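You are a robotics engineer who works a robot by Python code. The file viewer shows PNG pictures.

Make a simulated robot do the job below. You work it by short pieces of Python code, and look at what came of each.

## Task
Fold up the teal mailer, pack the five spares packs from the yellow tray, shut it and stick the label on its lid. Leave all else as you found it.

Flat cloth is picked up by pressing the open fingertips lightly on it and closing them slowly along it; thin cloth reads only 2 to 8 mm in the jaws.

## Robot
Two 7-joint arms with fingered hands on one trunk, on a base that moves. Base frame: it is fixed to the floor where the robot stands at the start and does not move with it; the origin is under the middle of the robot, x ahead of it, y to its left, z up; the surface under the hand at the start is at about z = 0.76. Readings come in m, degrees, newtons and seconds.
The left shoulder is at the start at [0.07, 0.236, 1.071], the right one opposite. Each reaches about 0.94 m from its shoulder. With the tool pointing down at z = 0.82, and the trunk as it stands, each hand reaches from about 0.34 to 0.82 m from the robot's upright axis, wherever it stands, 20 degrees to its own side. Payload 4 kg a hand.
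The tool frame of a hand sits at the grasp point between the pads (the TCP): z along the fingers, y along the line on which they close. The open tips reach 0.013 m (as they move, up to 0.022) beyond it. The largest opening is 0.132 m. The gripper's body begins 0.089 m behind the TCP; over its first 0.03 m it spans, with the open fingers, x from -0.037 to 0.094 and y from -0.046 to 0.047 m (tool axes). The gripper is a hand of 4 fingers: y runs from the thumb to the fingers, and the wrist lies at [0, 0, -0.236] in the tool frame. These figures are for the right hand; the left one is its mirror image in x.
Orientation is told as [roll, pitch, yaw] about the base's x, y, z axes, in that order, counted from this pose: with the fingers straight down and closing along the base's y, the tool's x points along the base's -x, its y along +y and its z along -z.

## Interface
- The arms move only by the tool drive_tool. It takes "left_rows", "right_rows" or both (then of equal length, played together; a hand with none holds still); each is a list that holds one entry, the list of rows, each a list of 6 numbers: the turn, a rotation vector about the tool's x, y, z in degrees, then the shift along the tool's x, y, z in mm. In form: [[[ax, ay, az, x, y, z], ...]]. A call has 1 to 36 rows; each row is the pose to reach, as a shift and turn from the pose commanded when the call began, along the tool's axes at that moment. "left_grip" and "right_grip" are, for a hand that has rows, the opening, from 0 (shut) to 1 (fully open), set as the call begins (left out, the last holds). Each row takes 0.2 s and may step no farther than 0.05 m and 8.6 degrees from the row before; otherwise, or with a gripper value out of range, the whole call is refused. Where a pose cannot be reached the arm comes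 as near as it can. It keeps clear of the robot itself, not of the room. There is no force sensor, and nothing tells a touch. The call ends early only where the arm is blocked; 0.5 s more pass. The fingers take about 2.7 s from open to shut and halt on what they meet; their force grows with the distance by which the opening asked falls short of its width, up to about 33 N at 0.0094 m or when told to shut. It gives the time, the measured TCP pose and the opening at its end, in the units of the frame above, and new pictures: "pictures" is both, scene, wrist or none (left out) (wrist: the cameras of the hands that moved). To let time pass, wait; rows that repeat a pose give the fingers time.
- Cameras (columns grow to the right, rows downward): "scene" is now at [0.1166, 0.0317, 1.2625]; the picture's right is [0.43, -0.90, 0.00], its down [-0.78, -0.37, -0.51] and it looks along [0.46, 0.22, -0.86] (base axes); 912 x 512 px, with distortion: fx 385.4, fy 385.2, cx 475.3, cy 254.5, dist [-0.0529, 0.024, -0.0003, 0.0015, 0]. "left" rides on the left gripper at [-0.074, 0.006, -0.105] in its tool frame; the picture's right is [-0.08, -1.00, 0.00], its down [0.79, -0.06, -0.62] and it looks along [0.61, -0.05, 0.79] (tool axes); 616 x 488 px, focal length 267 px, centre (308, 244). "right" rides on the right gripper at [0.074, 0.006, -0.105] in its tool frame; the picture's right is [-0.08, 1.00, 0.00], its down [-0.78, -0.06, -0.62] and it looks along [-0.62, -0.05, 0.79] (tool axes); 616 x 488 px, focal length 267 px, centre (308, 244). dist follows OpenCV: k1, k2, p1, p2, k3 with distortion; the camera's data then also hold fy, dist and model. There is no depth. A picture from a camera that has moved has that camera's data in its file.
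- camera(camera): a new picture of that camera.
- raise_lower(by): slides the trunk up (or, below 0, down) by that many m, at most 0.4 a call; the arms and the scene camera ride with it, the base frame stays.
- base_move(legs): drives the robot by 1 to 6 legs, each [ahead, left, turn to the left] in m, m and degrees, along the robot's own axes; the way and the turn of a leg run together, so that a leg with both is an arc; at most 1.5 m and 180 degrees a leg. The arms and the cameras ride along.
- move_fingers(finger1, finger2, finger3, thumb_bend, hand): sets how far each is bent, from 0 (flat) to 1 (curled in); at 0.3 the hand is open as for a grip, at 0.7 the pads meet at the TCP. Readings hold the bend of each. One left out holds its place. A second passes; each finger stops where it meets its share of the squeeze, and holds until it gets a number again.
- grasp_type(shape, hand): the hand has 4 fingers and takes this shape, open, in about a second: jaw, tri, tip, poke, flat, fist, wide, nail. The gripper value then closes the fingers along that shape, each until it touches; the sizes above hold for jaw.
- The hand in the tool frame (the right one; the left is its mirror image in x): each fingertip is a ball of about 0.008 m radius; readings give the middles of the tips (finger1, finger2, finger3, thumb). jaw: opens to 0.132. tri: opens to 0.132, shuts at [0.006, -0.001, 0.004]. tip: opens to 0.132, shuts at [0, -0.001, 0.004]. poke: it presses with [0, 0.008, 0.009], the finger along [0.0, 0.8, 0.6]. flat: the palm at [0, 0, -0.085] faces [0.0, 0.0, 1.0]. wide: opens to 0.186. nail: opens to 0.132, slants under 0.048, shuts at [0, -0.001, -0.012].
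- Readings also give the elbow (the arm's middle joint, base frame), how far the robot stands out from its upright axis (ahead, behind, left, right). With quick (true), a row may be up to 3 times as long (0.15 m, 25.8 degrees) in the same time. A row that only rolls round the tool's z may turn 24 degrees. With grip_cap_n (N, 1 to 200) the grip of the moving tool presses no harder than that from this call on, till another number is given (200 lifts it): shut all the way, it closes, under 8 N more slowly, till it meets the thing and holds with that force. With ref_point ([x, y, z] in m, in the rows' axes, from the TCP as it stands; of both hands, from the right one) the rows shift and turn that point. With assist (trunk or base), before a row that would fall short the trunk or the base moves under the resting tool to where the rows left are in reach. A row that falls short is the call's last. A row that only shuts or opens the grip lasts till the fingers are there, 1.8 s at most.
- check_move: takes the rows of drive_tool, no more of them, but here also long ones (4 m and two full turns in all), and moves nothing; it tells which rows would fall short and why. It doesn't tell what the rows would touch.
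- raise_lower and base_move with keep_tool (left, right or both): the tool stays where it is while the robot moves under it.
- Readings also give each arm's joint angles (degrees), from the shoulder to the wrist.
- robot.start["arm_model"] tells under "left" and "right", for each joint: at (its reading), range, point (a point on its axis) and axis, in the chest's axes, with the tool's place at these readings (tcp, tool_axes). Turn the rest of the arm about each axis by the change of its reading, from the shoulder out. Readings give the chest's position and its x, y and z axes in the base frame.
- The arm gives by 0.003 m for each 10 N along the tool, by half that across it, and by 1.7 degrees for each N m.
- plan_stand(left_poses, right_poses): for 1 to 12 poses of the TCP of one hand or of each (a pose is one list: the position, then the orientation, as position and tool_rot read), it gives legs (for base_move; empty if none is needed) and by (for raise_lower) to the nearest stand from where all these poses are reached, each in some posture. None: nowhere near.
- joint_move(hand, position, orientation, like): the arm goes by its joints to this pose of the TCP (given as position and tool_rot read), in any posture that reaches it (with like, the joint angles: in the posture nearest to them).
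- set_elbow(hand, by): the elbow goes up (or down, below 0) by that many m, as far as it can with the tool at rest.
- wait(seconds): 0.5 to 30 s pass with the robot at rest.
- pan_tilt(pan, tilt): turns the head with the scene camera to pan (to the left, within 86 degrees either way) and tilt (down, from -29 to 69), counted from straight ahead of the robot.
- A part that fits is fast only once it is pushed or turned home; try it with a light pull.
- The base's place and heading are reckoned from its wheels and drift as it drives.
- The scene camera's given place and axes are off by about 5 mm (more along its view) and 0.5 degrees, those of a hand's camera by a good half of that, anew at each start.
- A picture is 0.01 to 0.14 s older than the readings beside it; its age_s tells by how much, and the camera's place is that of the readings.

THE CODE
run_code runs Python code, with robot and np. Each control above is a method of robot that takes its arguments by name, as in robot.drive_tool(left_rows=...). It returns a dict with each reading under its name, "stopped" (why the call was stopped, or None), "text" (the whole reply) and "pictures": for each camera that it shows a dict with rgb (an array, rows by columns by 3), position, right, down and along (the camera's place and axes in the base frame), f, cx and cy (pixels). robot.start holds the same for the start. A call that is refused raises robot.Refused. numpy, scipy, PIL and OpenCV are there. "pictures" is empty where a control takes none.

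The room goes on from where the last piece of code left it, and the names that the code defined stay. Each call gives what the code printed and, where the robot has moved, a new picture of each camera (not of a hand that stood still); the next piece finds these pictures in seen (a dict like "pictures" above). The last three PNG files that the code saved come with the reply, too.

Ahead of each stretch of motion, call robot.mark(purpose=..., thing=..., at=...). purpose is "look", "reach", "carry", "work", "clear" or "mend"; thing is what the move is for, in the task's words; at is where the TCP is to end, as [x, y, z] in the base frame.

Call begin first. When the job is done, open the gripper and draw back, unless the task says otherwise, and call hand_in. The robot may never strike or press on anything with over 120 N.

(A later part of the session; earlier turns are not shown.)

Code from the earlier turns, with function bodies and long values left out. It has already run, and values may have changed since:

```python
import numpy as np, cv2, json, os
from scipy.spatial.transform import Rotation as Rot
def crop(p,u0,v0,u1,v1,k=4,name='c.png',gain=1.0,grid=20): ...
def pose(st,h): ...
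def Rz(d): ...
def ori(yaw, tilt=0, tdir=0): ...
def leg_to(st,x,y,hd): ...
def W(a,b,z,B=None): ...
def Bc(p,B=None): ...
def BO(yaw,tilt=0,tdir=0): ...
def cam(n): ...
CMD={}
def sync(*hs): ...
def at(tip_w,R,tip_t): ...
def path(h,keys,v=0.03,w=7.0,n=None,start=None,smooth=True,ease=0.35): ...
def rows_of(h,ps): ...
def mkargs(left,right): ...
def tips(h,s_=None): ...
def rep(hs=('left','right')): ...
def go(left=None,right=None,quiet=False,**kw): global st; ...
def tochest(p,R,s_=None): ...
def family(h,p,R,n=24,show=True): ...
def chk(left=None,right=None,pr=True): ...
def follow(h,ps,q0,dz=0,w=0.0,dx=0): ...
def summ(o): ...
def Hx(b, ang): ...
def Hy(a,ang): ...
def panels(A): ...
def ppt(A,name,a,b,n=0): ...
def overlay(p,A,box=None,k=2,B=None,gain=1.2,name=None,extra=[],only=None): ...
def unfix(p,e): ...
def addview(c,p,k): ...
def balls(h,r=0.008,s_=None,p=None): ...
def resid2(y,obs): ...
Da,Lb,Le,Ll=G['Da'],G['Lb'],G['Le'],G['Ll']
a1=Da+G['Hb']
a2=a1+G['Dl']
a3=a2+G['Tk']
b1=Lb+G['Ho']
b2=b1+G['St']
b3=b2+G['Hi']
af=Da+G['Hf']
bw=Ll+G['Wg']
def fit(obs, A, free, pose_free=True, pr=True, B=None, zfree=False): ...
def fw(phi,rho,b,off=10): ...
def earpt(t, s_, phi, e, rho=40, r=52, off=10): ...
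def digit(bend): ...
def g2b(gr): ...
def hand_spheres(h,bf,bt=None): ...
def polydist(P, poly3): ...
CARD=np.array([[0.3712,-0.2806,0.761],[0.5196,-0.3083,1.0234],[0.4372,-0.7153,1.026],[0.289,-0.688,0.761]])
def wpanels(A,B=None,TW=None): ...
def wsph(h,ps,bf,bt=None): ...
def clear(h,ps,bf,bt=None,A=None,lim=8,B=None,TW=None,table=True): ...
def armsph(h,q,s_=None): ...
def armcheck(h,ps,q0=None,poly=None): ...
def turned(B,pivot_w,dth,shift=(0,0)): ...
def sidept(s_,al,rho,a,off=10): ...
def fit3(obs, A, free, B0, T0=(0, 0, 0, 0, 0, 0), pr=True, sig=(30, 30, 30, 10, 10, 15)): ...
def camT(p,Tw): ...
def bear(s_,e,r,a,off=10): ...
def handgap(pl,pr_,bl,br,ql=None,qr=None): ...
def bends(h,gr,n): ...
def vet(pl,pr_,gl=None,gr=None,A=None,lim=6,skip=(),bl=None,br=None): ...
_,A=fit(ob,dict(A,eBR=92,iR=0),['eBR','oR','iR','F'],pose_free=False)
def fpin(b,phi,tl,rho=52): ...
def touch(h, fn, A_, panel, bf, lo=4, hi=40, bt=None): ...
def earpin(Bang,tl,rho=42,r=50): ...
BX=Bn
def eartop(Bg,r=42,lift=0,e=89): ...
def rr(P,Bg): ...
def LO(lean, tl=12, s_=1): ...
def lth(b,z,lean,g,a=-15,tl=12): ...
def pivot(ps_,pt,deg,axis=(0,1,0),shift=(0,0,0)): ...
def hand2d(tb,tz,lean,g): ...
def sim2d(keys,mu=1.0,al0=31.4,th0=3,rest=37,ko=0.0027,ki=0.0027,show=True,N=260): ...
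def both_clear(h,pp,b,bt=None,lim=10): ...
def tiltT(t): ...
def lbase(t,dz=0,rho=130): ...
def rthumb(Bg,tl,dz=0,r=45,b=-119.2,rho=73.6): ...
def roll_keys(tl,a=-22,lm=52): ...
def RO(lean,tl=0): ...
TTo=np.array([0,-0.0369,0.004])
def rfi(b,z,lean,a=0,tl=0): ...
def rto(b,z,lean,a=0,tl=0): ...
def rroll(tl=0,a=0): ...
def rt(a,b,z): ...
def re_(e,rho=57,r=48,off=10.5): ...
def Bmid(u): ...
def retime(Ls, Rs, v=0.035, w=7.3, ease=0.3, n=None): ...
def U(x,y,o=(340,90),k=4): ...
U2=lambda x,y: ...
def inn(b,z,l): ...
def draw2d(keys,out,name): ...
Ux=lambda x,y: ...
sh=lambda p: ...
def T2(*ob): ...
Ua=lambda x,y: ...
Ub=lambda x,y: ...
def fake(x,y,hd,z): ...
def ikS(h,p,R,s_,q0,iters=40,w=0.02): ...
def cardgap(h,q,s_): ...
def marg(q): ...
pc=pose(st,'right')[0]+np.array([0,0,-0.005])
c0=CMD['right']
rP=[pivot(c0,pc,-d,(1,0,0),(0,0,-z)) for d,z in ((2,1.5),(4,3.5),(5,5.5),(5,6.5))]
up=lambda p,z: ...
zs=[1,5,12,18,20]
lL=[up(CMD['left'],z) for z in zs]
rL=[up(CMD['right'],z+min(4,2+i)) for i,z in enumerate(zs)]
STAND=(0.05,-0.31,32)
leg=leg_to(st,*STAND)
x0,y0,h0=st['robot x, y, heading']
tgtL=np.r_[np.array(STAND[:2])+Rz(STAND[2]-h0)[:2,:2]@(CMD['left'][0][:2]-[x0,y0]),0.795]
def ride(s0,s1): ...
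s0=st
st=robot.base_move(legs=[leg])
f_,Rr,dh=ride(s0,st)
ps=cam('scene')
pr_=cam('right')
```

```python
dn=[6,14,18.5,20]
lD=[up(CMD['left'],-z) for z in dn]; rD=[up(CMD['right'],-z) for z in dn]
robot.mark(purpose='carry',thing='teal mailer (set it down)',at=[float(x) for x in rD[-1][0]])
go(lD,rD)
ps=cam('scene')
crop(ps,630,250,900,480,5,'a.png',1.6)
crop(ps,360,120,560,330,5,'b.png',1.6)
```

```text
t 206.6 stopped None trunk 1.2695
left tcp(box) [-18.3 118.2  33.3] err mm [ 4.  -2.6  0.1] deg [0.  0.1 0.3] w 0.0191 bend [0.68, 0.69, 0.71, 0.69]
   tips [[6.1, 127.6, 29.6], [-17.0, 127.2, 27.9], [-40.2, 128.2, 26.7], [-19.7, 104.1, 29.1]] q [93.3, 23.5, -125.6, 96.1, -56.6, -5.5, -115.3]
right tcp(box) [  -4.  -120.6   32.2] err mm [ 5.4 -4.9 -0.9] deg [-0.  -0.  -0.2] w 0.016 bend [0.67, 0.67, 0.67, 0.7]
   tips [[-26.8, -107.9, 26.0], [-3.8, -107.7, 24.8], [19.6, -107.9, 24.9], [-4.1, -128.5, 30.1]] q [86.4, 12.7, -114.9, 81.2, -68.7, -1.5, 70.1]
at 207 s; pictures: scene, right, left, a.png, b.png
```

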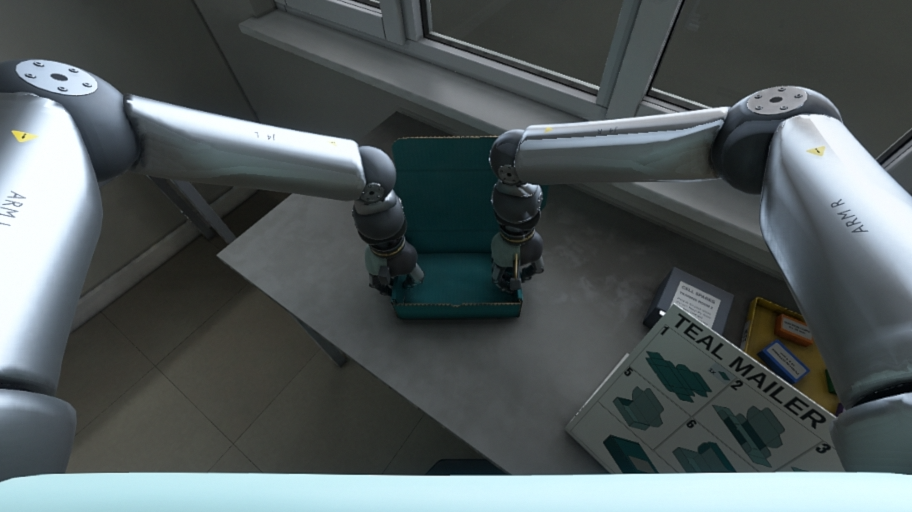

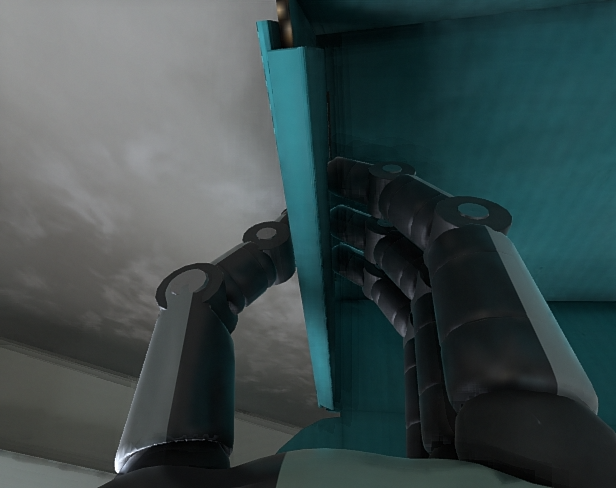

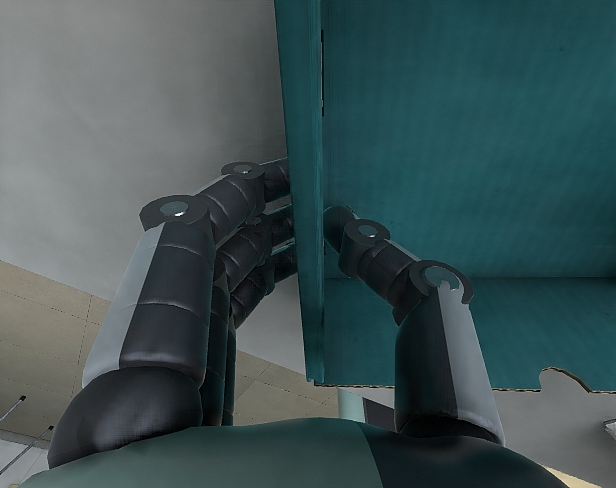

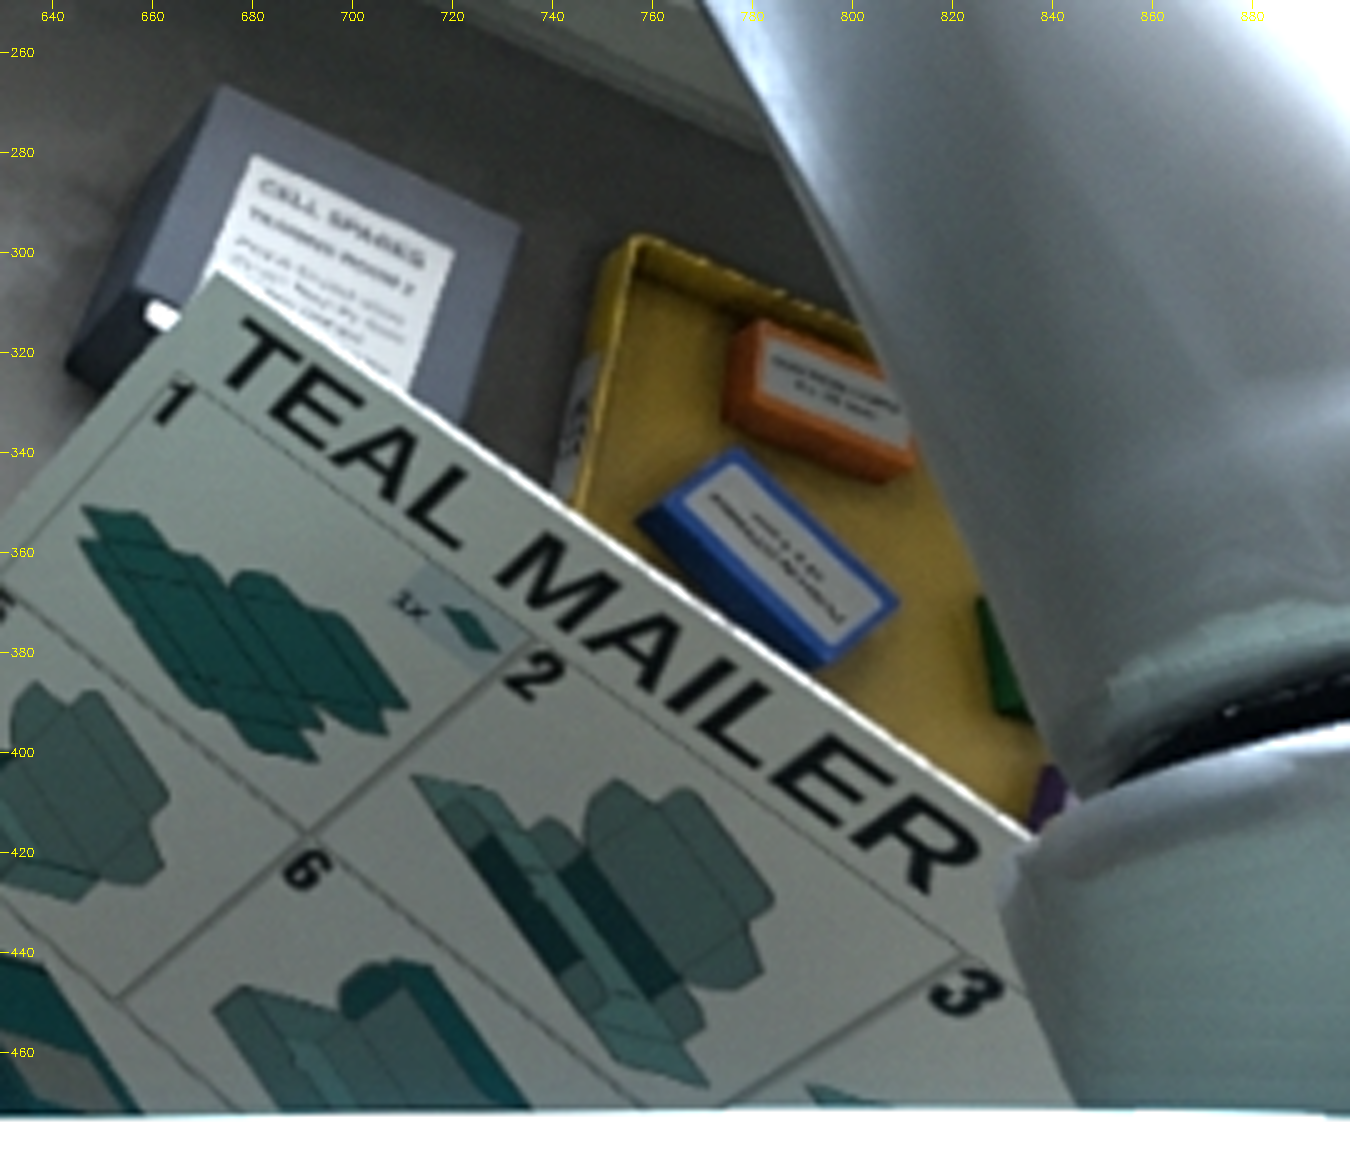

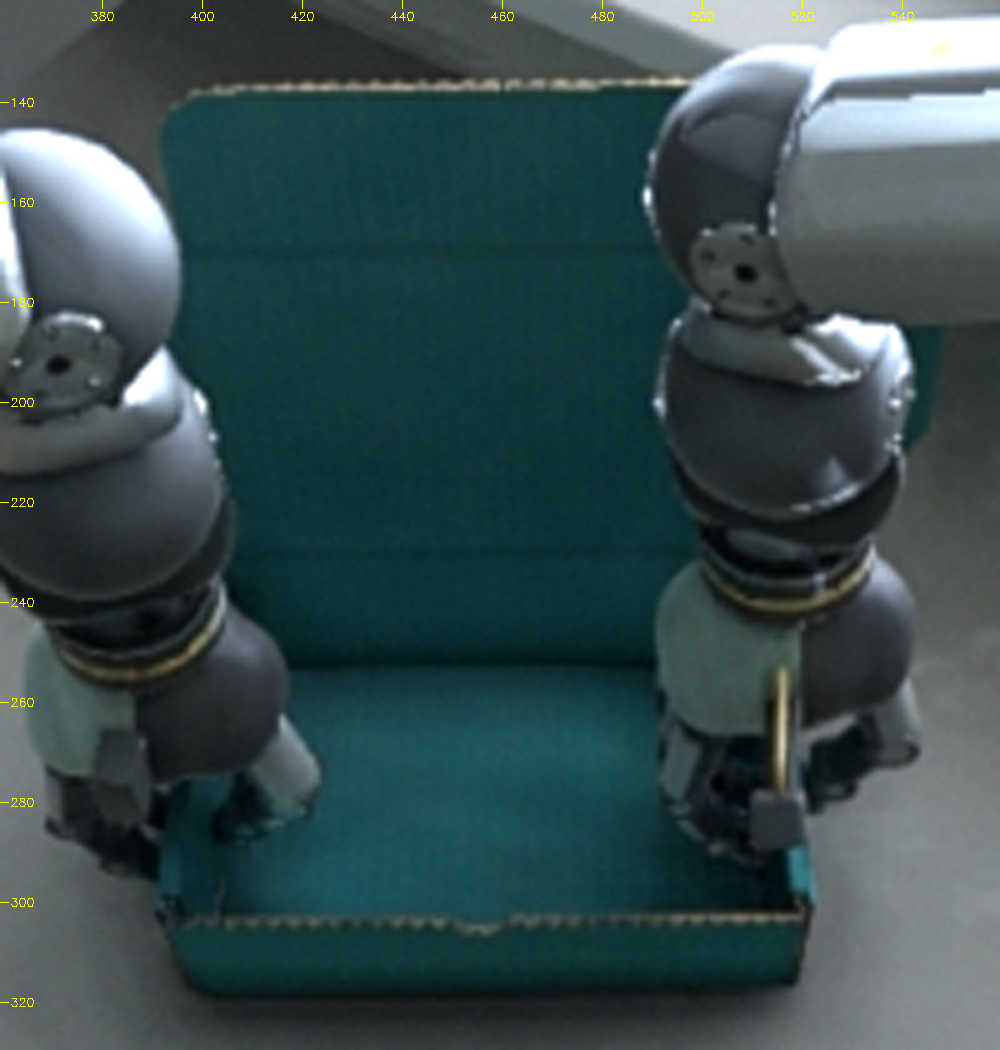

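```python
cl,cr_=CMD['left'],CMD['right']
kL=[up(cl,45),(W(-30,150,120),cl[1]),(W(-30,225,150),Rz(BX['th'])@ori(0,15,-90))]
kR=[up(cr_,45),(W(-20,-135,125),BO(0))]
l=[cl,up(cl,0.5)]+path('left',kL,v=0.032,w=6,ease=0.5)
r=[cr_,up(cr_,0.5)]+path('right',kR,n=len(l)-2,ease=0.5)
A.update(oR=90,iR=180,eFR=90,eBR=90,F=84,B=84.5)
t=vet(l,r,gl=0.3,gr=0.5,A=A,skip=('oR','iR','eFR','eBR','oL','iL','eFL','eBL'),lim=10)
robot.mark(purpose='clear',thing='teal mailer',at=[float(x) for x in r[-1][0]])
go(l,r,left_grip=0.3,right_grip=0.5)
ps=cam('scene'); pr_=cam('right'); pl_=cam('left')
crop(ps,360,120,570,330,5,'a.png',1.6)
```

```text
left err 0.000 margins [ 63.  47.  21.  35.  21. 100.  43.] end [ 107.   53. -123.  105.  -57.   15. -129.] arm-obstacle mm 370
right err 0.000 margins [ 75.  36.  32.  47.  11. 113.  98.] end [  95.   24. -109.   97.  -73.    2.   74.] arm-obstacle mm 149
hand gap (111, 'arm', 'arm', 0)
CHECK 10 10 every row is in reach
t 211.7 stopped None trunk 1.2699
left tcp(box) [-28.4 224.2 148. ] err mm [ 1.6 -0.8 -2. ] deg [0.2 0.1 0.2] w 0.0395 bend [0.58, 0.58, 0.58, 0.58]
   tips [[-5.6, 250.1, 136.6], [-28.2, 249.7, 136.0], [-52.0, 250.1, 136.5], [-28.2, 195.3, 151.8]] q [106.0, 53.2, -122.7, 104.4, -57.1, 13.9, -129.3]
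right tcp(box) [ -14.9 -140.3  122.9] err mm [ 5.1 -5.3 -2.1] deg [-0.3 -0.1 -0.1] w 0.0658 bend [0.5, 0.5, 0.5, 0.5]
   tips [[-37.9, -99.3, 118.4], [-14.4, -99.8, 117.1], [8.7, -99.0, 117.6], [-15.7, -183.1, 119.0]] q [97.2, 22.8, -113.0, 96.9, -69.4, 4.0, 74.2]
at 212 s; pictures: scene, right, left, a.png
```

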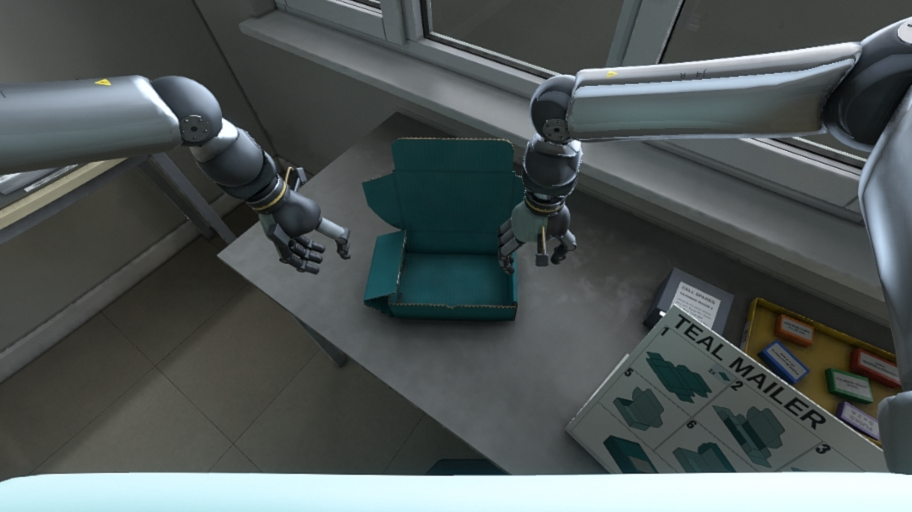

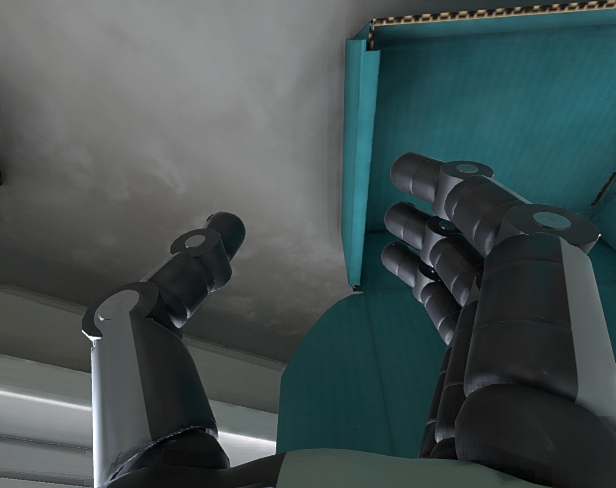

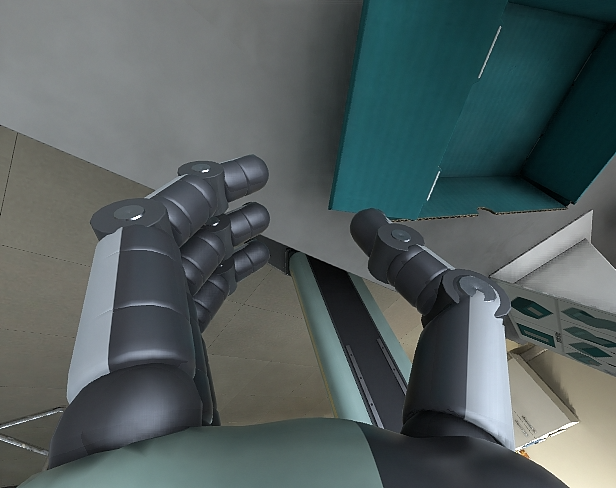

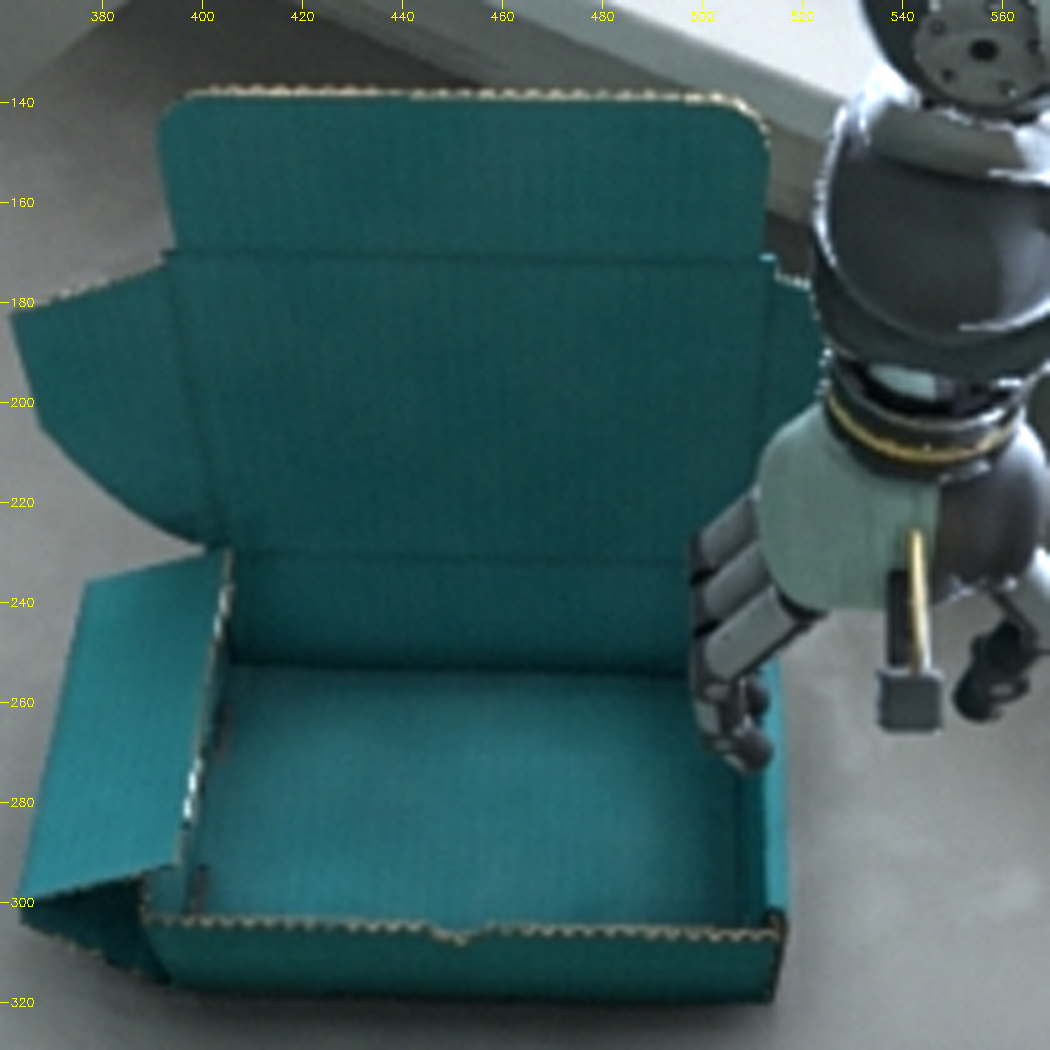

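```python
Ux=lambda x,y:U(x,y,(360,120),5)
ob=[(ps,'F',(-af,Le),Ux(146,918)),(ps,'F',(-af,-Le),Ux(781,936)),(ps,'base',((-Da-1.5,-100,-1),(-Da-1.5,100,-1)),Ux(200,987)),(ps,'base',((-Da-1.5,-100,-1),(-Da-1.5,100,-1)),Ux(740,1001)),
(ps,'base',((Da-1.5,-100,1.5),(Da-1.5,100,1.5)),Ux(300,666)),(ps,'base',((Da-1.5,-100,1.5),(Da-1.5,100,1.5)),Ux(650,675)),(ps,'lid',(a2,-Ll),Ux(774,258)),(ps,'lid',(a2,Ll),Ux(164,252)),
(ps,'iL',(74,b3),Ux(228,550)),(ps,'iL',(-74,b3),Ux(178,864)),(ps,'oL',(-Da-1,b1),Ux(22,919)),(ps,'iL',(-75,b2),Ux(21,900)),(ps,'iL',(75,b2),Ux(88,584)),(ps,'wL',(a1+124,bw),Ux(10,316)),
(pl_,'iL',(-74,b3),(418,218)),(pl_,'oL',(-Da-1,b1),(329,210)),(pl_,'F',(-af,-Le),(567,208)),
(pr_,'oR',(-Da-1,-b1,-1.5),(346,40)),(pr_,'F',(-af,-Le),(370,21)),(pr_,'oR',(Da+1,-b1,-1.5),(349,285))]
B2,A2=fit(ob,dict(A,oL=50,iL=100),['F','B','oL','iL','lid','oR'])
print(B2)
overlay(ps,A2,(350,120,570,330),5,B=B2,name='a.png',gain=1.6)
overlay(pl_,A2,None,2,B=B2,name='b.png',gain=1.4)
crop(ps,355,220,435,330,11,'c.png',2.0)
ps_tray=ps
```

```text
shift(box mm) [-0.1  6.3] dth -0.95 dz -0.0 {'F': 84.4, 'B': 92.7, 'oL': 50.0, 'iL': 107.0, 'lid': -14.2, 'oR': 86.0} res [-1.5 -0.  -1.2 -0.6 -0.7 -0.5 -0.1  0.3 -0.9  0.  -0.1 -0.5  0.8 -0.4  0.4  0.8 -0.6  0.3  0.   0.3  0.   0.  -0.8  0.3 -0.4  0.8  0.5 -2.2  1.6 -0.6  0.6
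  0.  -0.3 -0.4 -8.2  1.3]
{'c': array([0.4901, 0.0372]), 'th': np.float64(33.05230070021968), 'z': np.float64(0.7630000036850391)}
at 212 s; pictures: a.png, b.png, c.png
```

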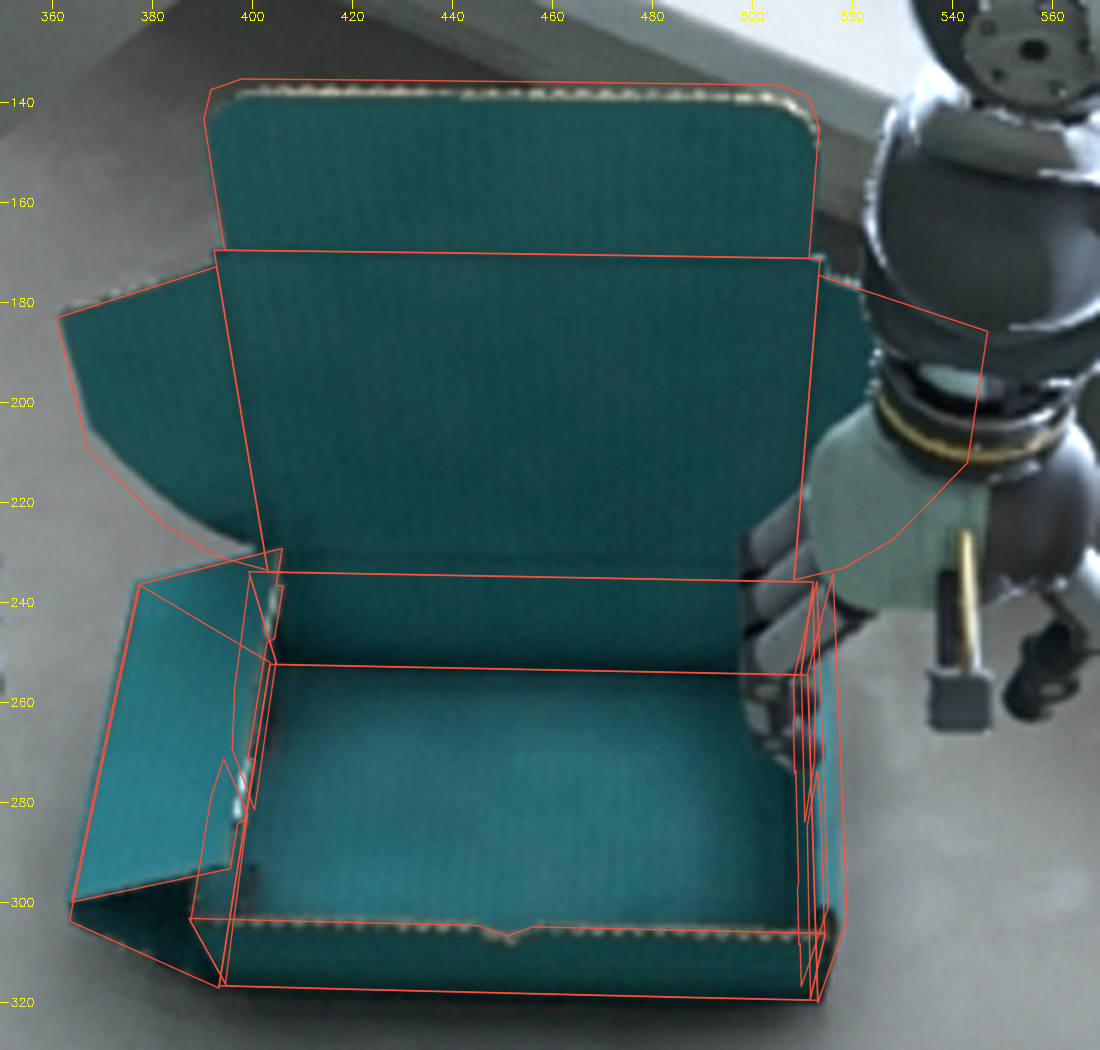

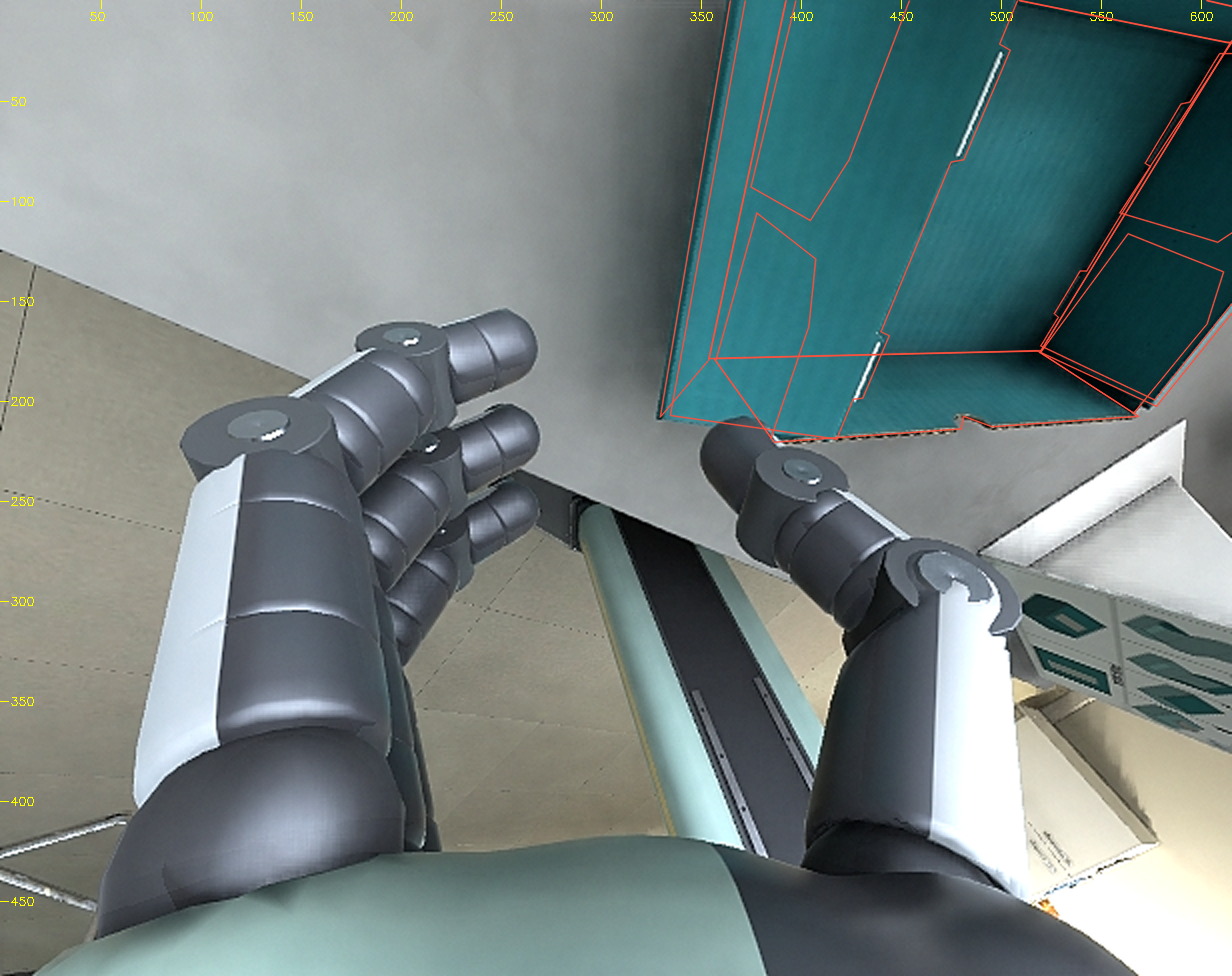

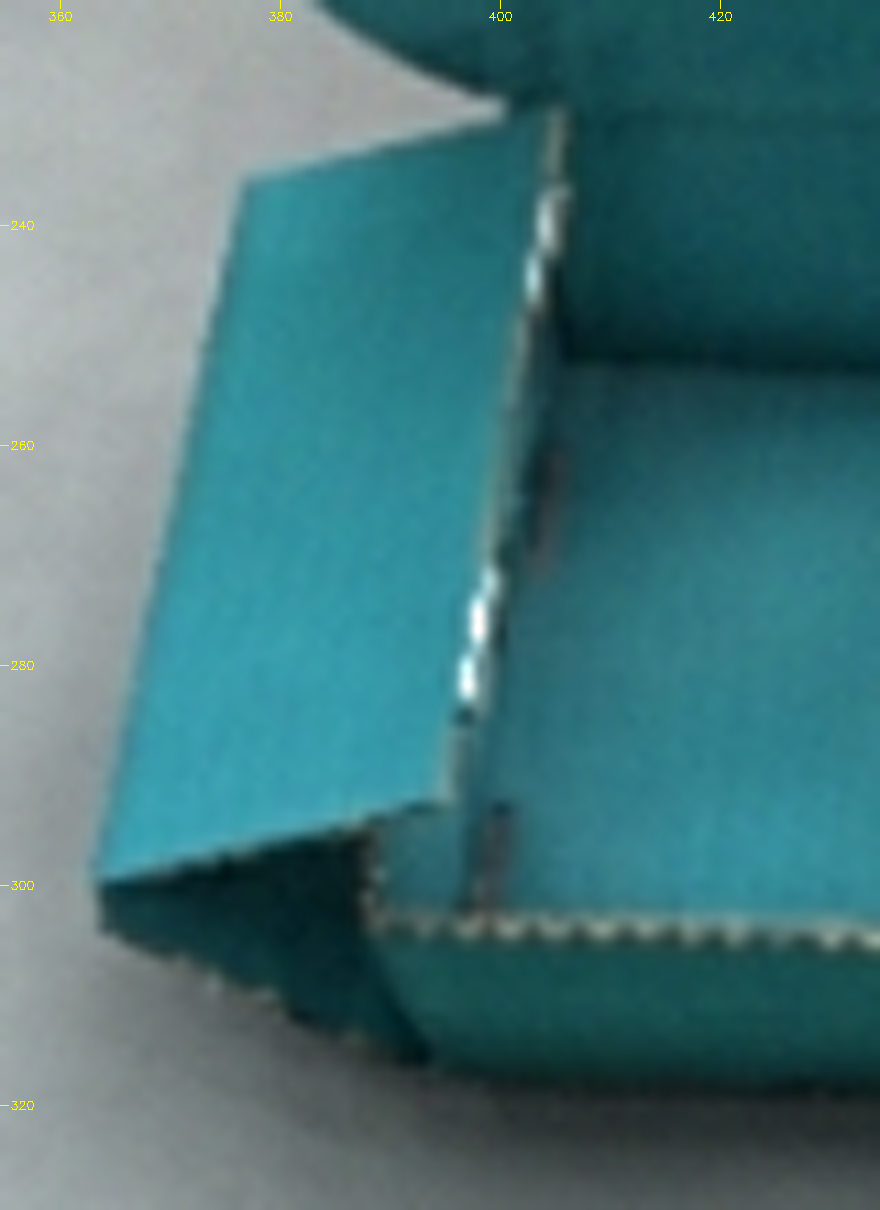

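```python
ob2=[o for o in ob if not(o[0] is pr_ and o[2][0]==Da+1)]+[(ps,'B',((a1,-100),(a1,100)),Ux(400,556)),(ps,'B',((a1,-100),(a1,100)),Ux(660,560)),(ps,'tuck',((a3,-80),(a3,80)),Ux(300,91)),(ps,'tuck',((a3,-80),(a3,80)),Ux(660,98))]
B2,A2=fit(ob2,dict(A,oL=50,iL=100,lid=0),['F','B','oL','iL','lid','oR'])
BX.update(B2); A.update(A2); print(BX)
overlay(pr_,A,None,2,name='a.png',gain=1.4,only=['oR','iR','F','base','B'])
def LM(lean,tl=0): return Rz(BX['th'])@Rot.from_euler('y',-tl,degrees=True).as_matrix()@ori(180,lean,-90)
def lto(b,z,lean,a=0,tl=0): return at(W(a,b,z),LM(lean,tl),TTo)
rep()
for sg in (1,-1):
    ks=[(W(-30,225,150)+np.array([0,0,0]),Rz(BX['th'])@ori(sg*y,15+y/9,-90)) for y in (60,120,180)]
    o=follow('left',path('left',ks),st['left_joint angles']); print(sg,summ(o))
```

```text
shift(box mm) [0.1 6.1] dth -1.05 dz -0.0 {'F': 84.4, 'B': 84.5, 'oL': 49.8, 'iL': 106.9, 'lid': -0.6, 'oR': 85.8} res [-1.5 -0.2 -1.2 -0.6 -0.5 -0.5  0.1  0.4 -0.5  0.7 -0.4  0.   0.8 -0.6  0.3  0.6 -0.6  0.1  0.   0.1  0.2 -0.1 -0.9 -0.1 -0.4  0.5  0.4 -2.8  1.6 -0.6  0.
  0.  -0.4 -0.5  0.2  0.   0.   0.5]
{'c': array([0.4903, 0.0372]), 'th': np.float64(32.95411400128995), 'z': np.float64(0.7630000041814716)}
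t 211.7 stopped None trunk 1.2699
left tcp(box) [-32.5 217.6 148. ] err mm [ 1.6 -0.7 -2. ] deg [0.2 0.1 0.2] w 0.0395 bend [0.58, 0.58, 0.58, 0.58]
   tips [[-10.1, 243.9, 136.6], [-32.7, 243.1, 136.0], [-56.5, 243.0, 136.5], [-31.8, 188.7, 151.8]] q [106.0, 53.2, -122.7, 104.4, -57.1, 13.9, -129.3]
right tcp(box) [ -12.3 -146.6  122.9] err mm [ 5.2 -5.2 -2.1] deg [-0.3 -0.1 -0.1] w 0.0658 bend [0.5, 0.5, 0.5, 0.5]
   tips [[-36.0, -106.0, 118.4], [-12.5, -106.1, 117.1], [10.6, -104.8, 117.6], [-12.3, -189.4, 119.0]] q [97.2, 22.8, -113.0, 96.9, -69.4, 4.0, 74.2]
1 err 0.000 margins [64. 77. 25. 40. 25. 88. 46.] end [  85.   64. -100.   95.  -58.   27.   33.]
-1 err 0.576 margins [21. 49.  1. 20. 27. 72.  1.] end [ 149.   26. -146.  124.    6.   41. -171.]
at 212 s; pictures: a.png
```

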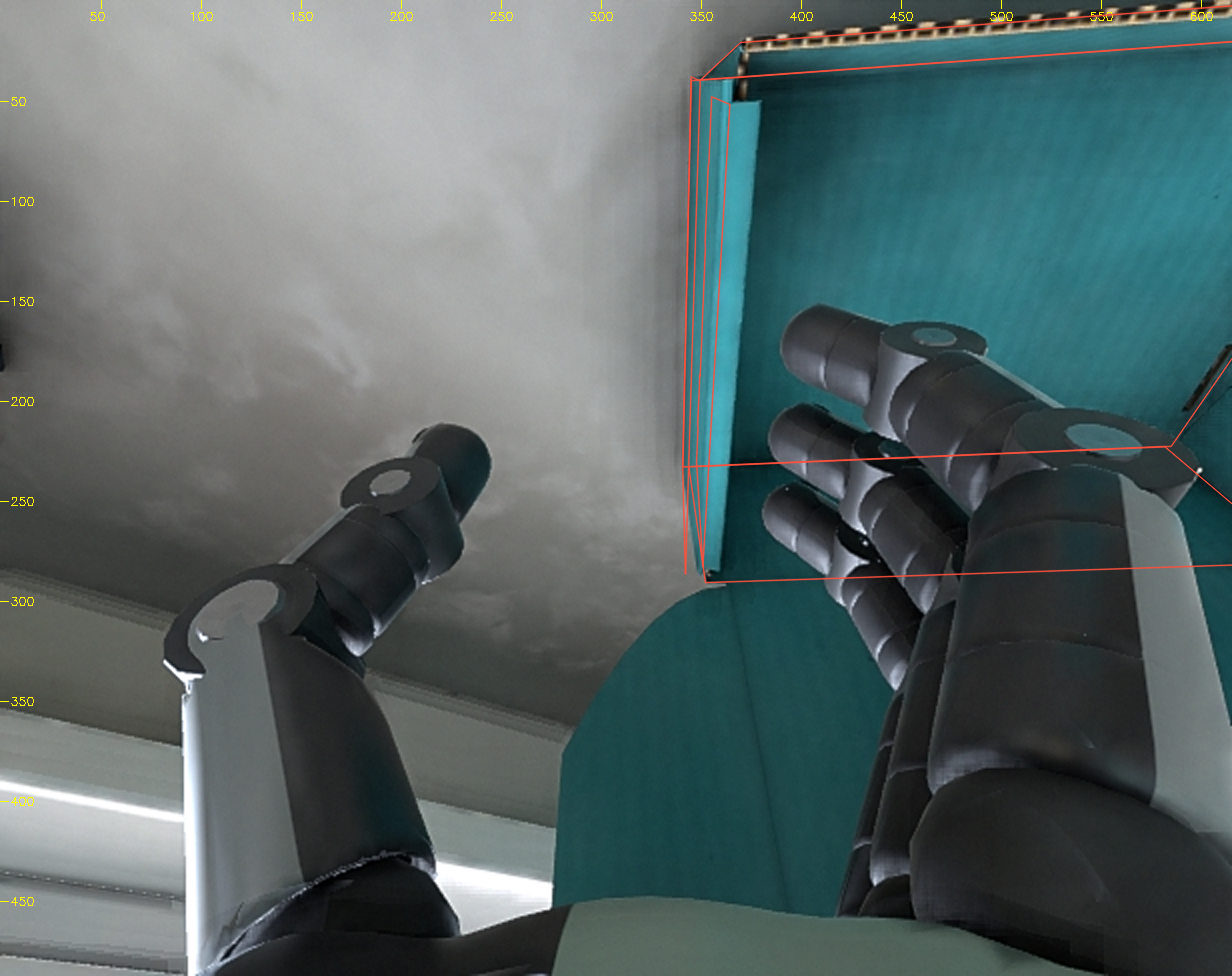

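```python
A['oR']=90
for h in ('left','right'): CMD[h]=(pose(st,h)[0],CMD[h][1])
aL=-5
pre=lto(190,44,47,aL); print(np.round(Bc(pre[0]),1))
kL=[(W(-28,222,142),Rz(BX['th'])@ori(60,24,-90)),(W(-18,208,118),Rz(BX['th'])@ori(120,34,-90)),(W(-7,186,88),Rz(BX['th'])@ori(172,44,-90)),pre]
l=path('left',kL,v=0.05,w=15,ease=0.4)
r=path('right',[(W(-8,-122,95),BO(0)),(W(-5,-116.5,38),BO(0))],n=len(l)-3,ease=0.6)
print(len(l))
n=len(l); P={'left':l,'right':r+[r[-1]]*3}
for h,g_ in (('left',0.41),('right',0.25)):
    armcheck(h,P[h]); bb=bends(h,g_,n)
    for i,p in enumerate(P[h]):
        c=clear(h,p,bb[i],A=A,lim=7)
        if c: print(h,i,c)
```

```text
[ -5.  167.8  73.7]
15
left err 0.000 margins [65. 77. 25. 41. 26. 81. 49.] end [ 69.  54. -95.  81. -46.  34.  29.] arm-obstacle mm 566
right err 0.000 margins [ 73.  39.  30.  48.  15. 111.  97.] end [  88.   16. -117.   85.  -63.    0.   72.] arm-obstacle mm 152
at 212 s; pictures: none, as the robot has not moved
```

```python
robot.mark(purpose='mend',thing='left side wall of the teal mailer (it sprang open)',at=[float(x) for x in pre[0]])
go(l,r,left_grip=0.41,right_grip=0.22,quick=True)
ps=cam('scene'); pr_=cam('right'); pl_=cam('left')
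overlay(pl_,A,None,2,name='a.png',gain=1.4,only=['oL','iL','F','base','B','eFL'])
overlay(pr_,A,None,2,name='b.png',gain=1.4,only=['oR','iR','F','base','B'])
```

```text
t 215.2 stopped None trunk 1.269
left tcp(box) [ -4.2 165.7  74.2] err mm [ 0.8 -2.1  0.5] deg [-0.1  0.5  0.2] w 0.0538 bend [0.54, 0.54, 0.54, 0.54]
   tips [[-27.3, 138.4, 96.9], [-3.7, 138.7, 96.9], [19.4, 138.5, 95.9], [-3.9, 187.9, 45.6]] q [68.3, 54.4, -92.6, 81.4, -47.2, 33.4, 28.7]
right tcp(box) [  -5.1 -117.3   39. ] err mm [-0.1 -0.8  1. ] deg [-0.4  0.2 -0.1] w 0.028 bend [0.61, 0.61, 0.61, 0.62]
   tips [[-27.3, -94.5, 33.5], [-5.0, -95.6, 34.0], [17.5, -95.5, 33.6], [-5.3, -141.3, 34.8]] q [88.0, 15.5, -115.6, 85.1, -64.1, 0.0, 71.9]
at 215 s; pictures: scene, right, left, a.png, b.png
```

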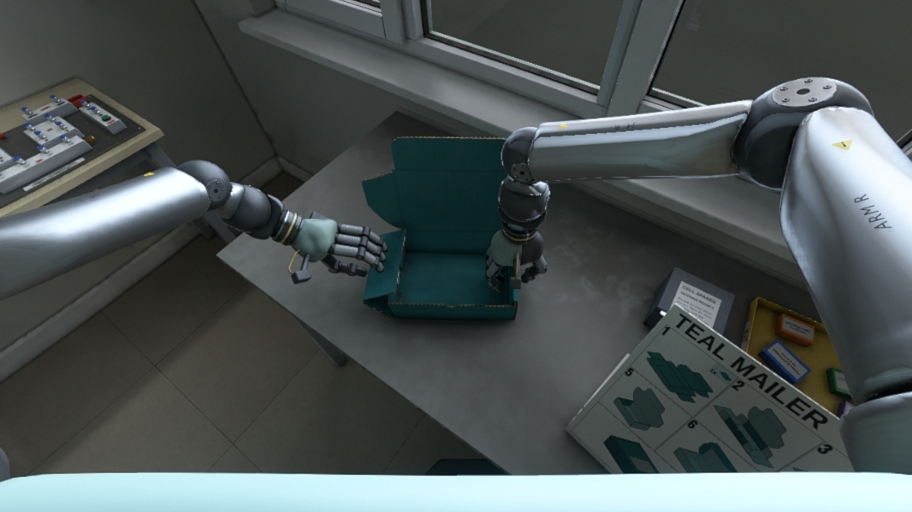

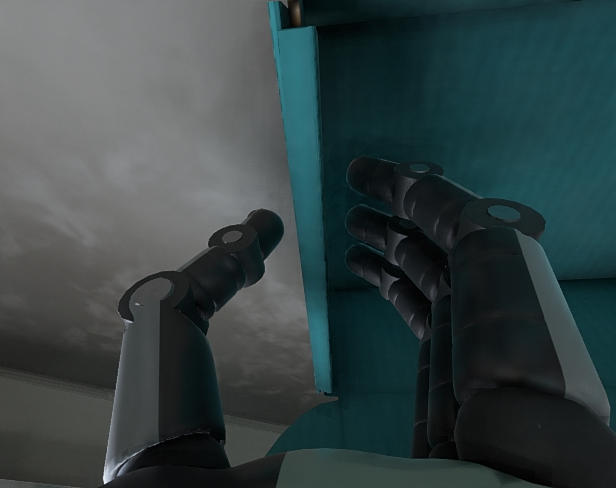

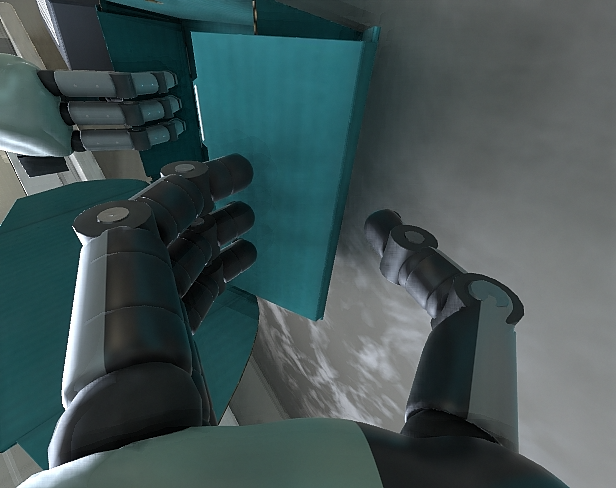

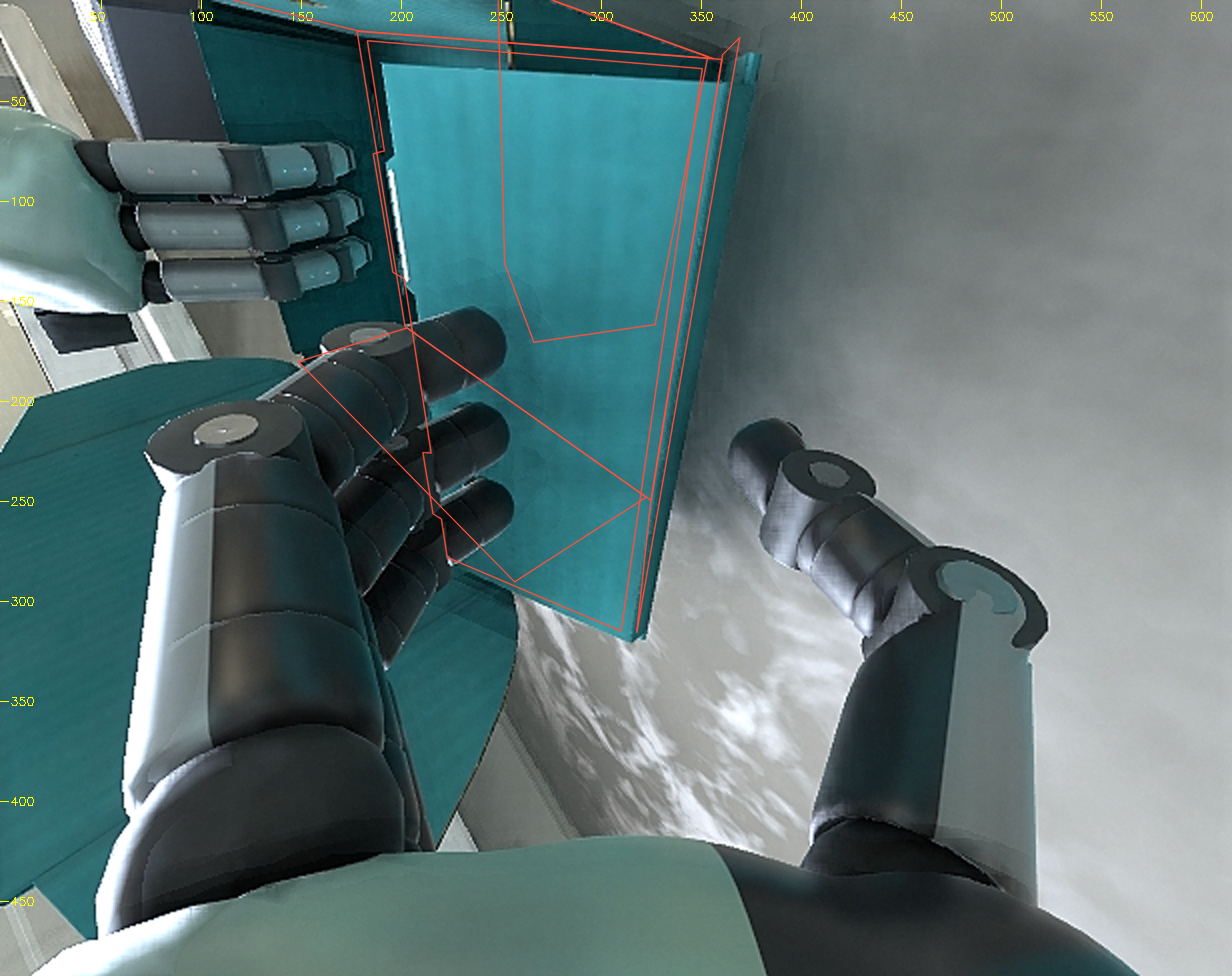

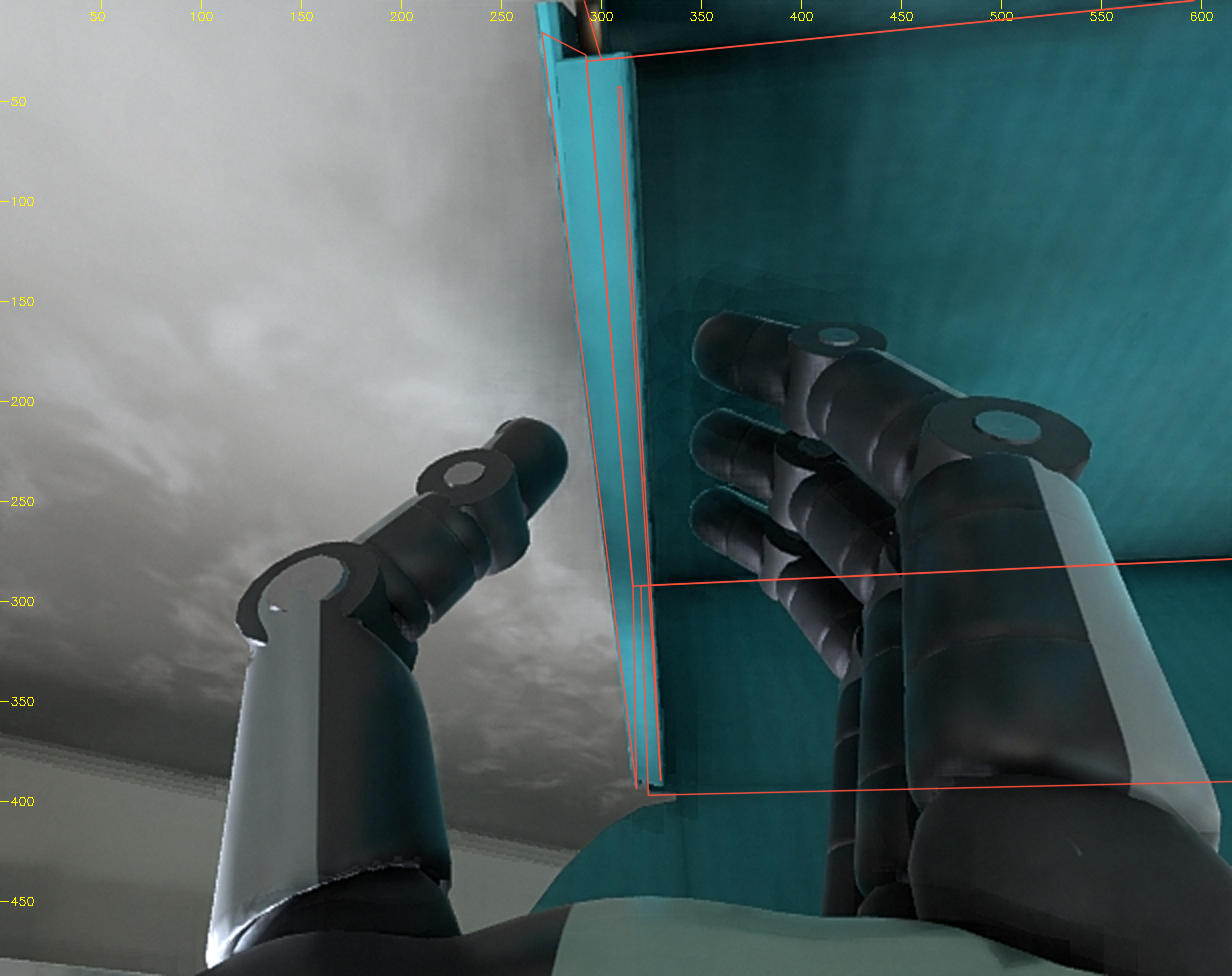

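```python
db=1.5
l=path('left',[lto(172+db,41,45,aL),lto(152+db,52,35,aL),lto(137+db,58,21,aL),lto(132+db,60.5,12,aL),lto(131.5+db,61,5,aL)],v=0.012,w=5,ease=0.6)
print(len(l)); r=[CMD['right']]*len(l)
t=chk(l,r)
robot.mark(purpose='mend',thing='left side wall of the teal mailer (roll it in again)',at=[float(x) for x in l[-1][0]])
go(l,r,right_grip=0.0,grip_cap_n=200)
ps=cam('scene'); pl_=cam('left')
crop(ps,340,120,570,330,5,'a.png',1.6)
```

```text
13
CHECK 13 13 every row is in reach
t 218.0 stopped None trunk 1.2684
left tcp(box) [-3.6 96.7 67.6] err mm [ 1.4  0.1 -0.6] deg [ 0.1 -0.1  0. ] w 0.0533 bend [0.54, 0.54, 0.54, 0.54]
   tips [[-26.5, 61.7, 65.5], [-3.4, 61.5, 66.3], [19.7, 61.9, 65.6], [-3.8, 131.6, 60.5]] q [82.0, 30.9, -100.3, 90.4, -71.3, -4.6, 57.1]
right tcp(box) [  -4.2 -117.4   38.8] err mm [ 0.8 -0.9  0.8] deg [-0.3  0.1 -0.1] w 0.0046 bend [0.7, 0.7, 0.7, 0.68]
   tips [[-26.7, -108.6, 33.5], [-4.0, -109.2, 33.6], [18.8, -108.3, 33.9], [-4.0, -129.6, 35.4]] q [87.9, 15.5, -115.6, 85.2, -64.1, 0.0, 71.9]
at 218 s; pictures: scene, right, left, a.png
```

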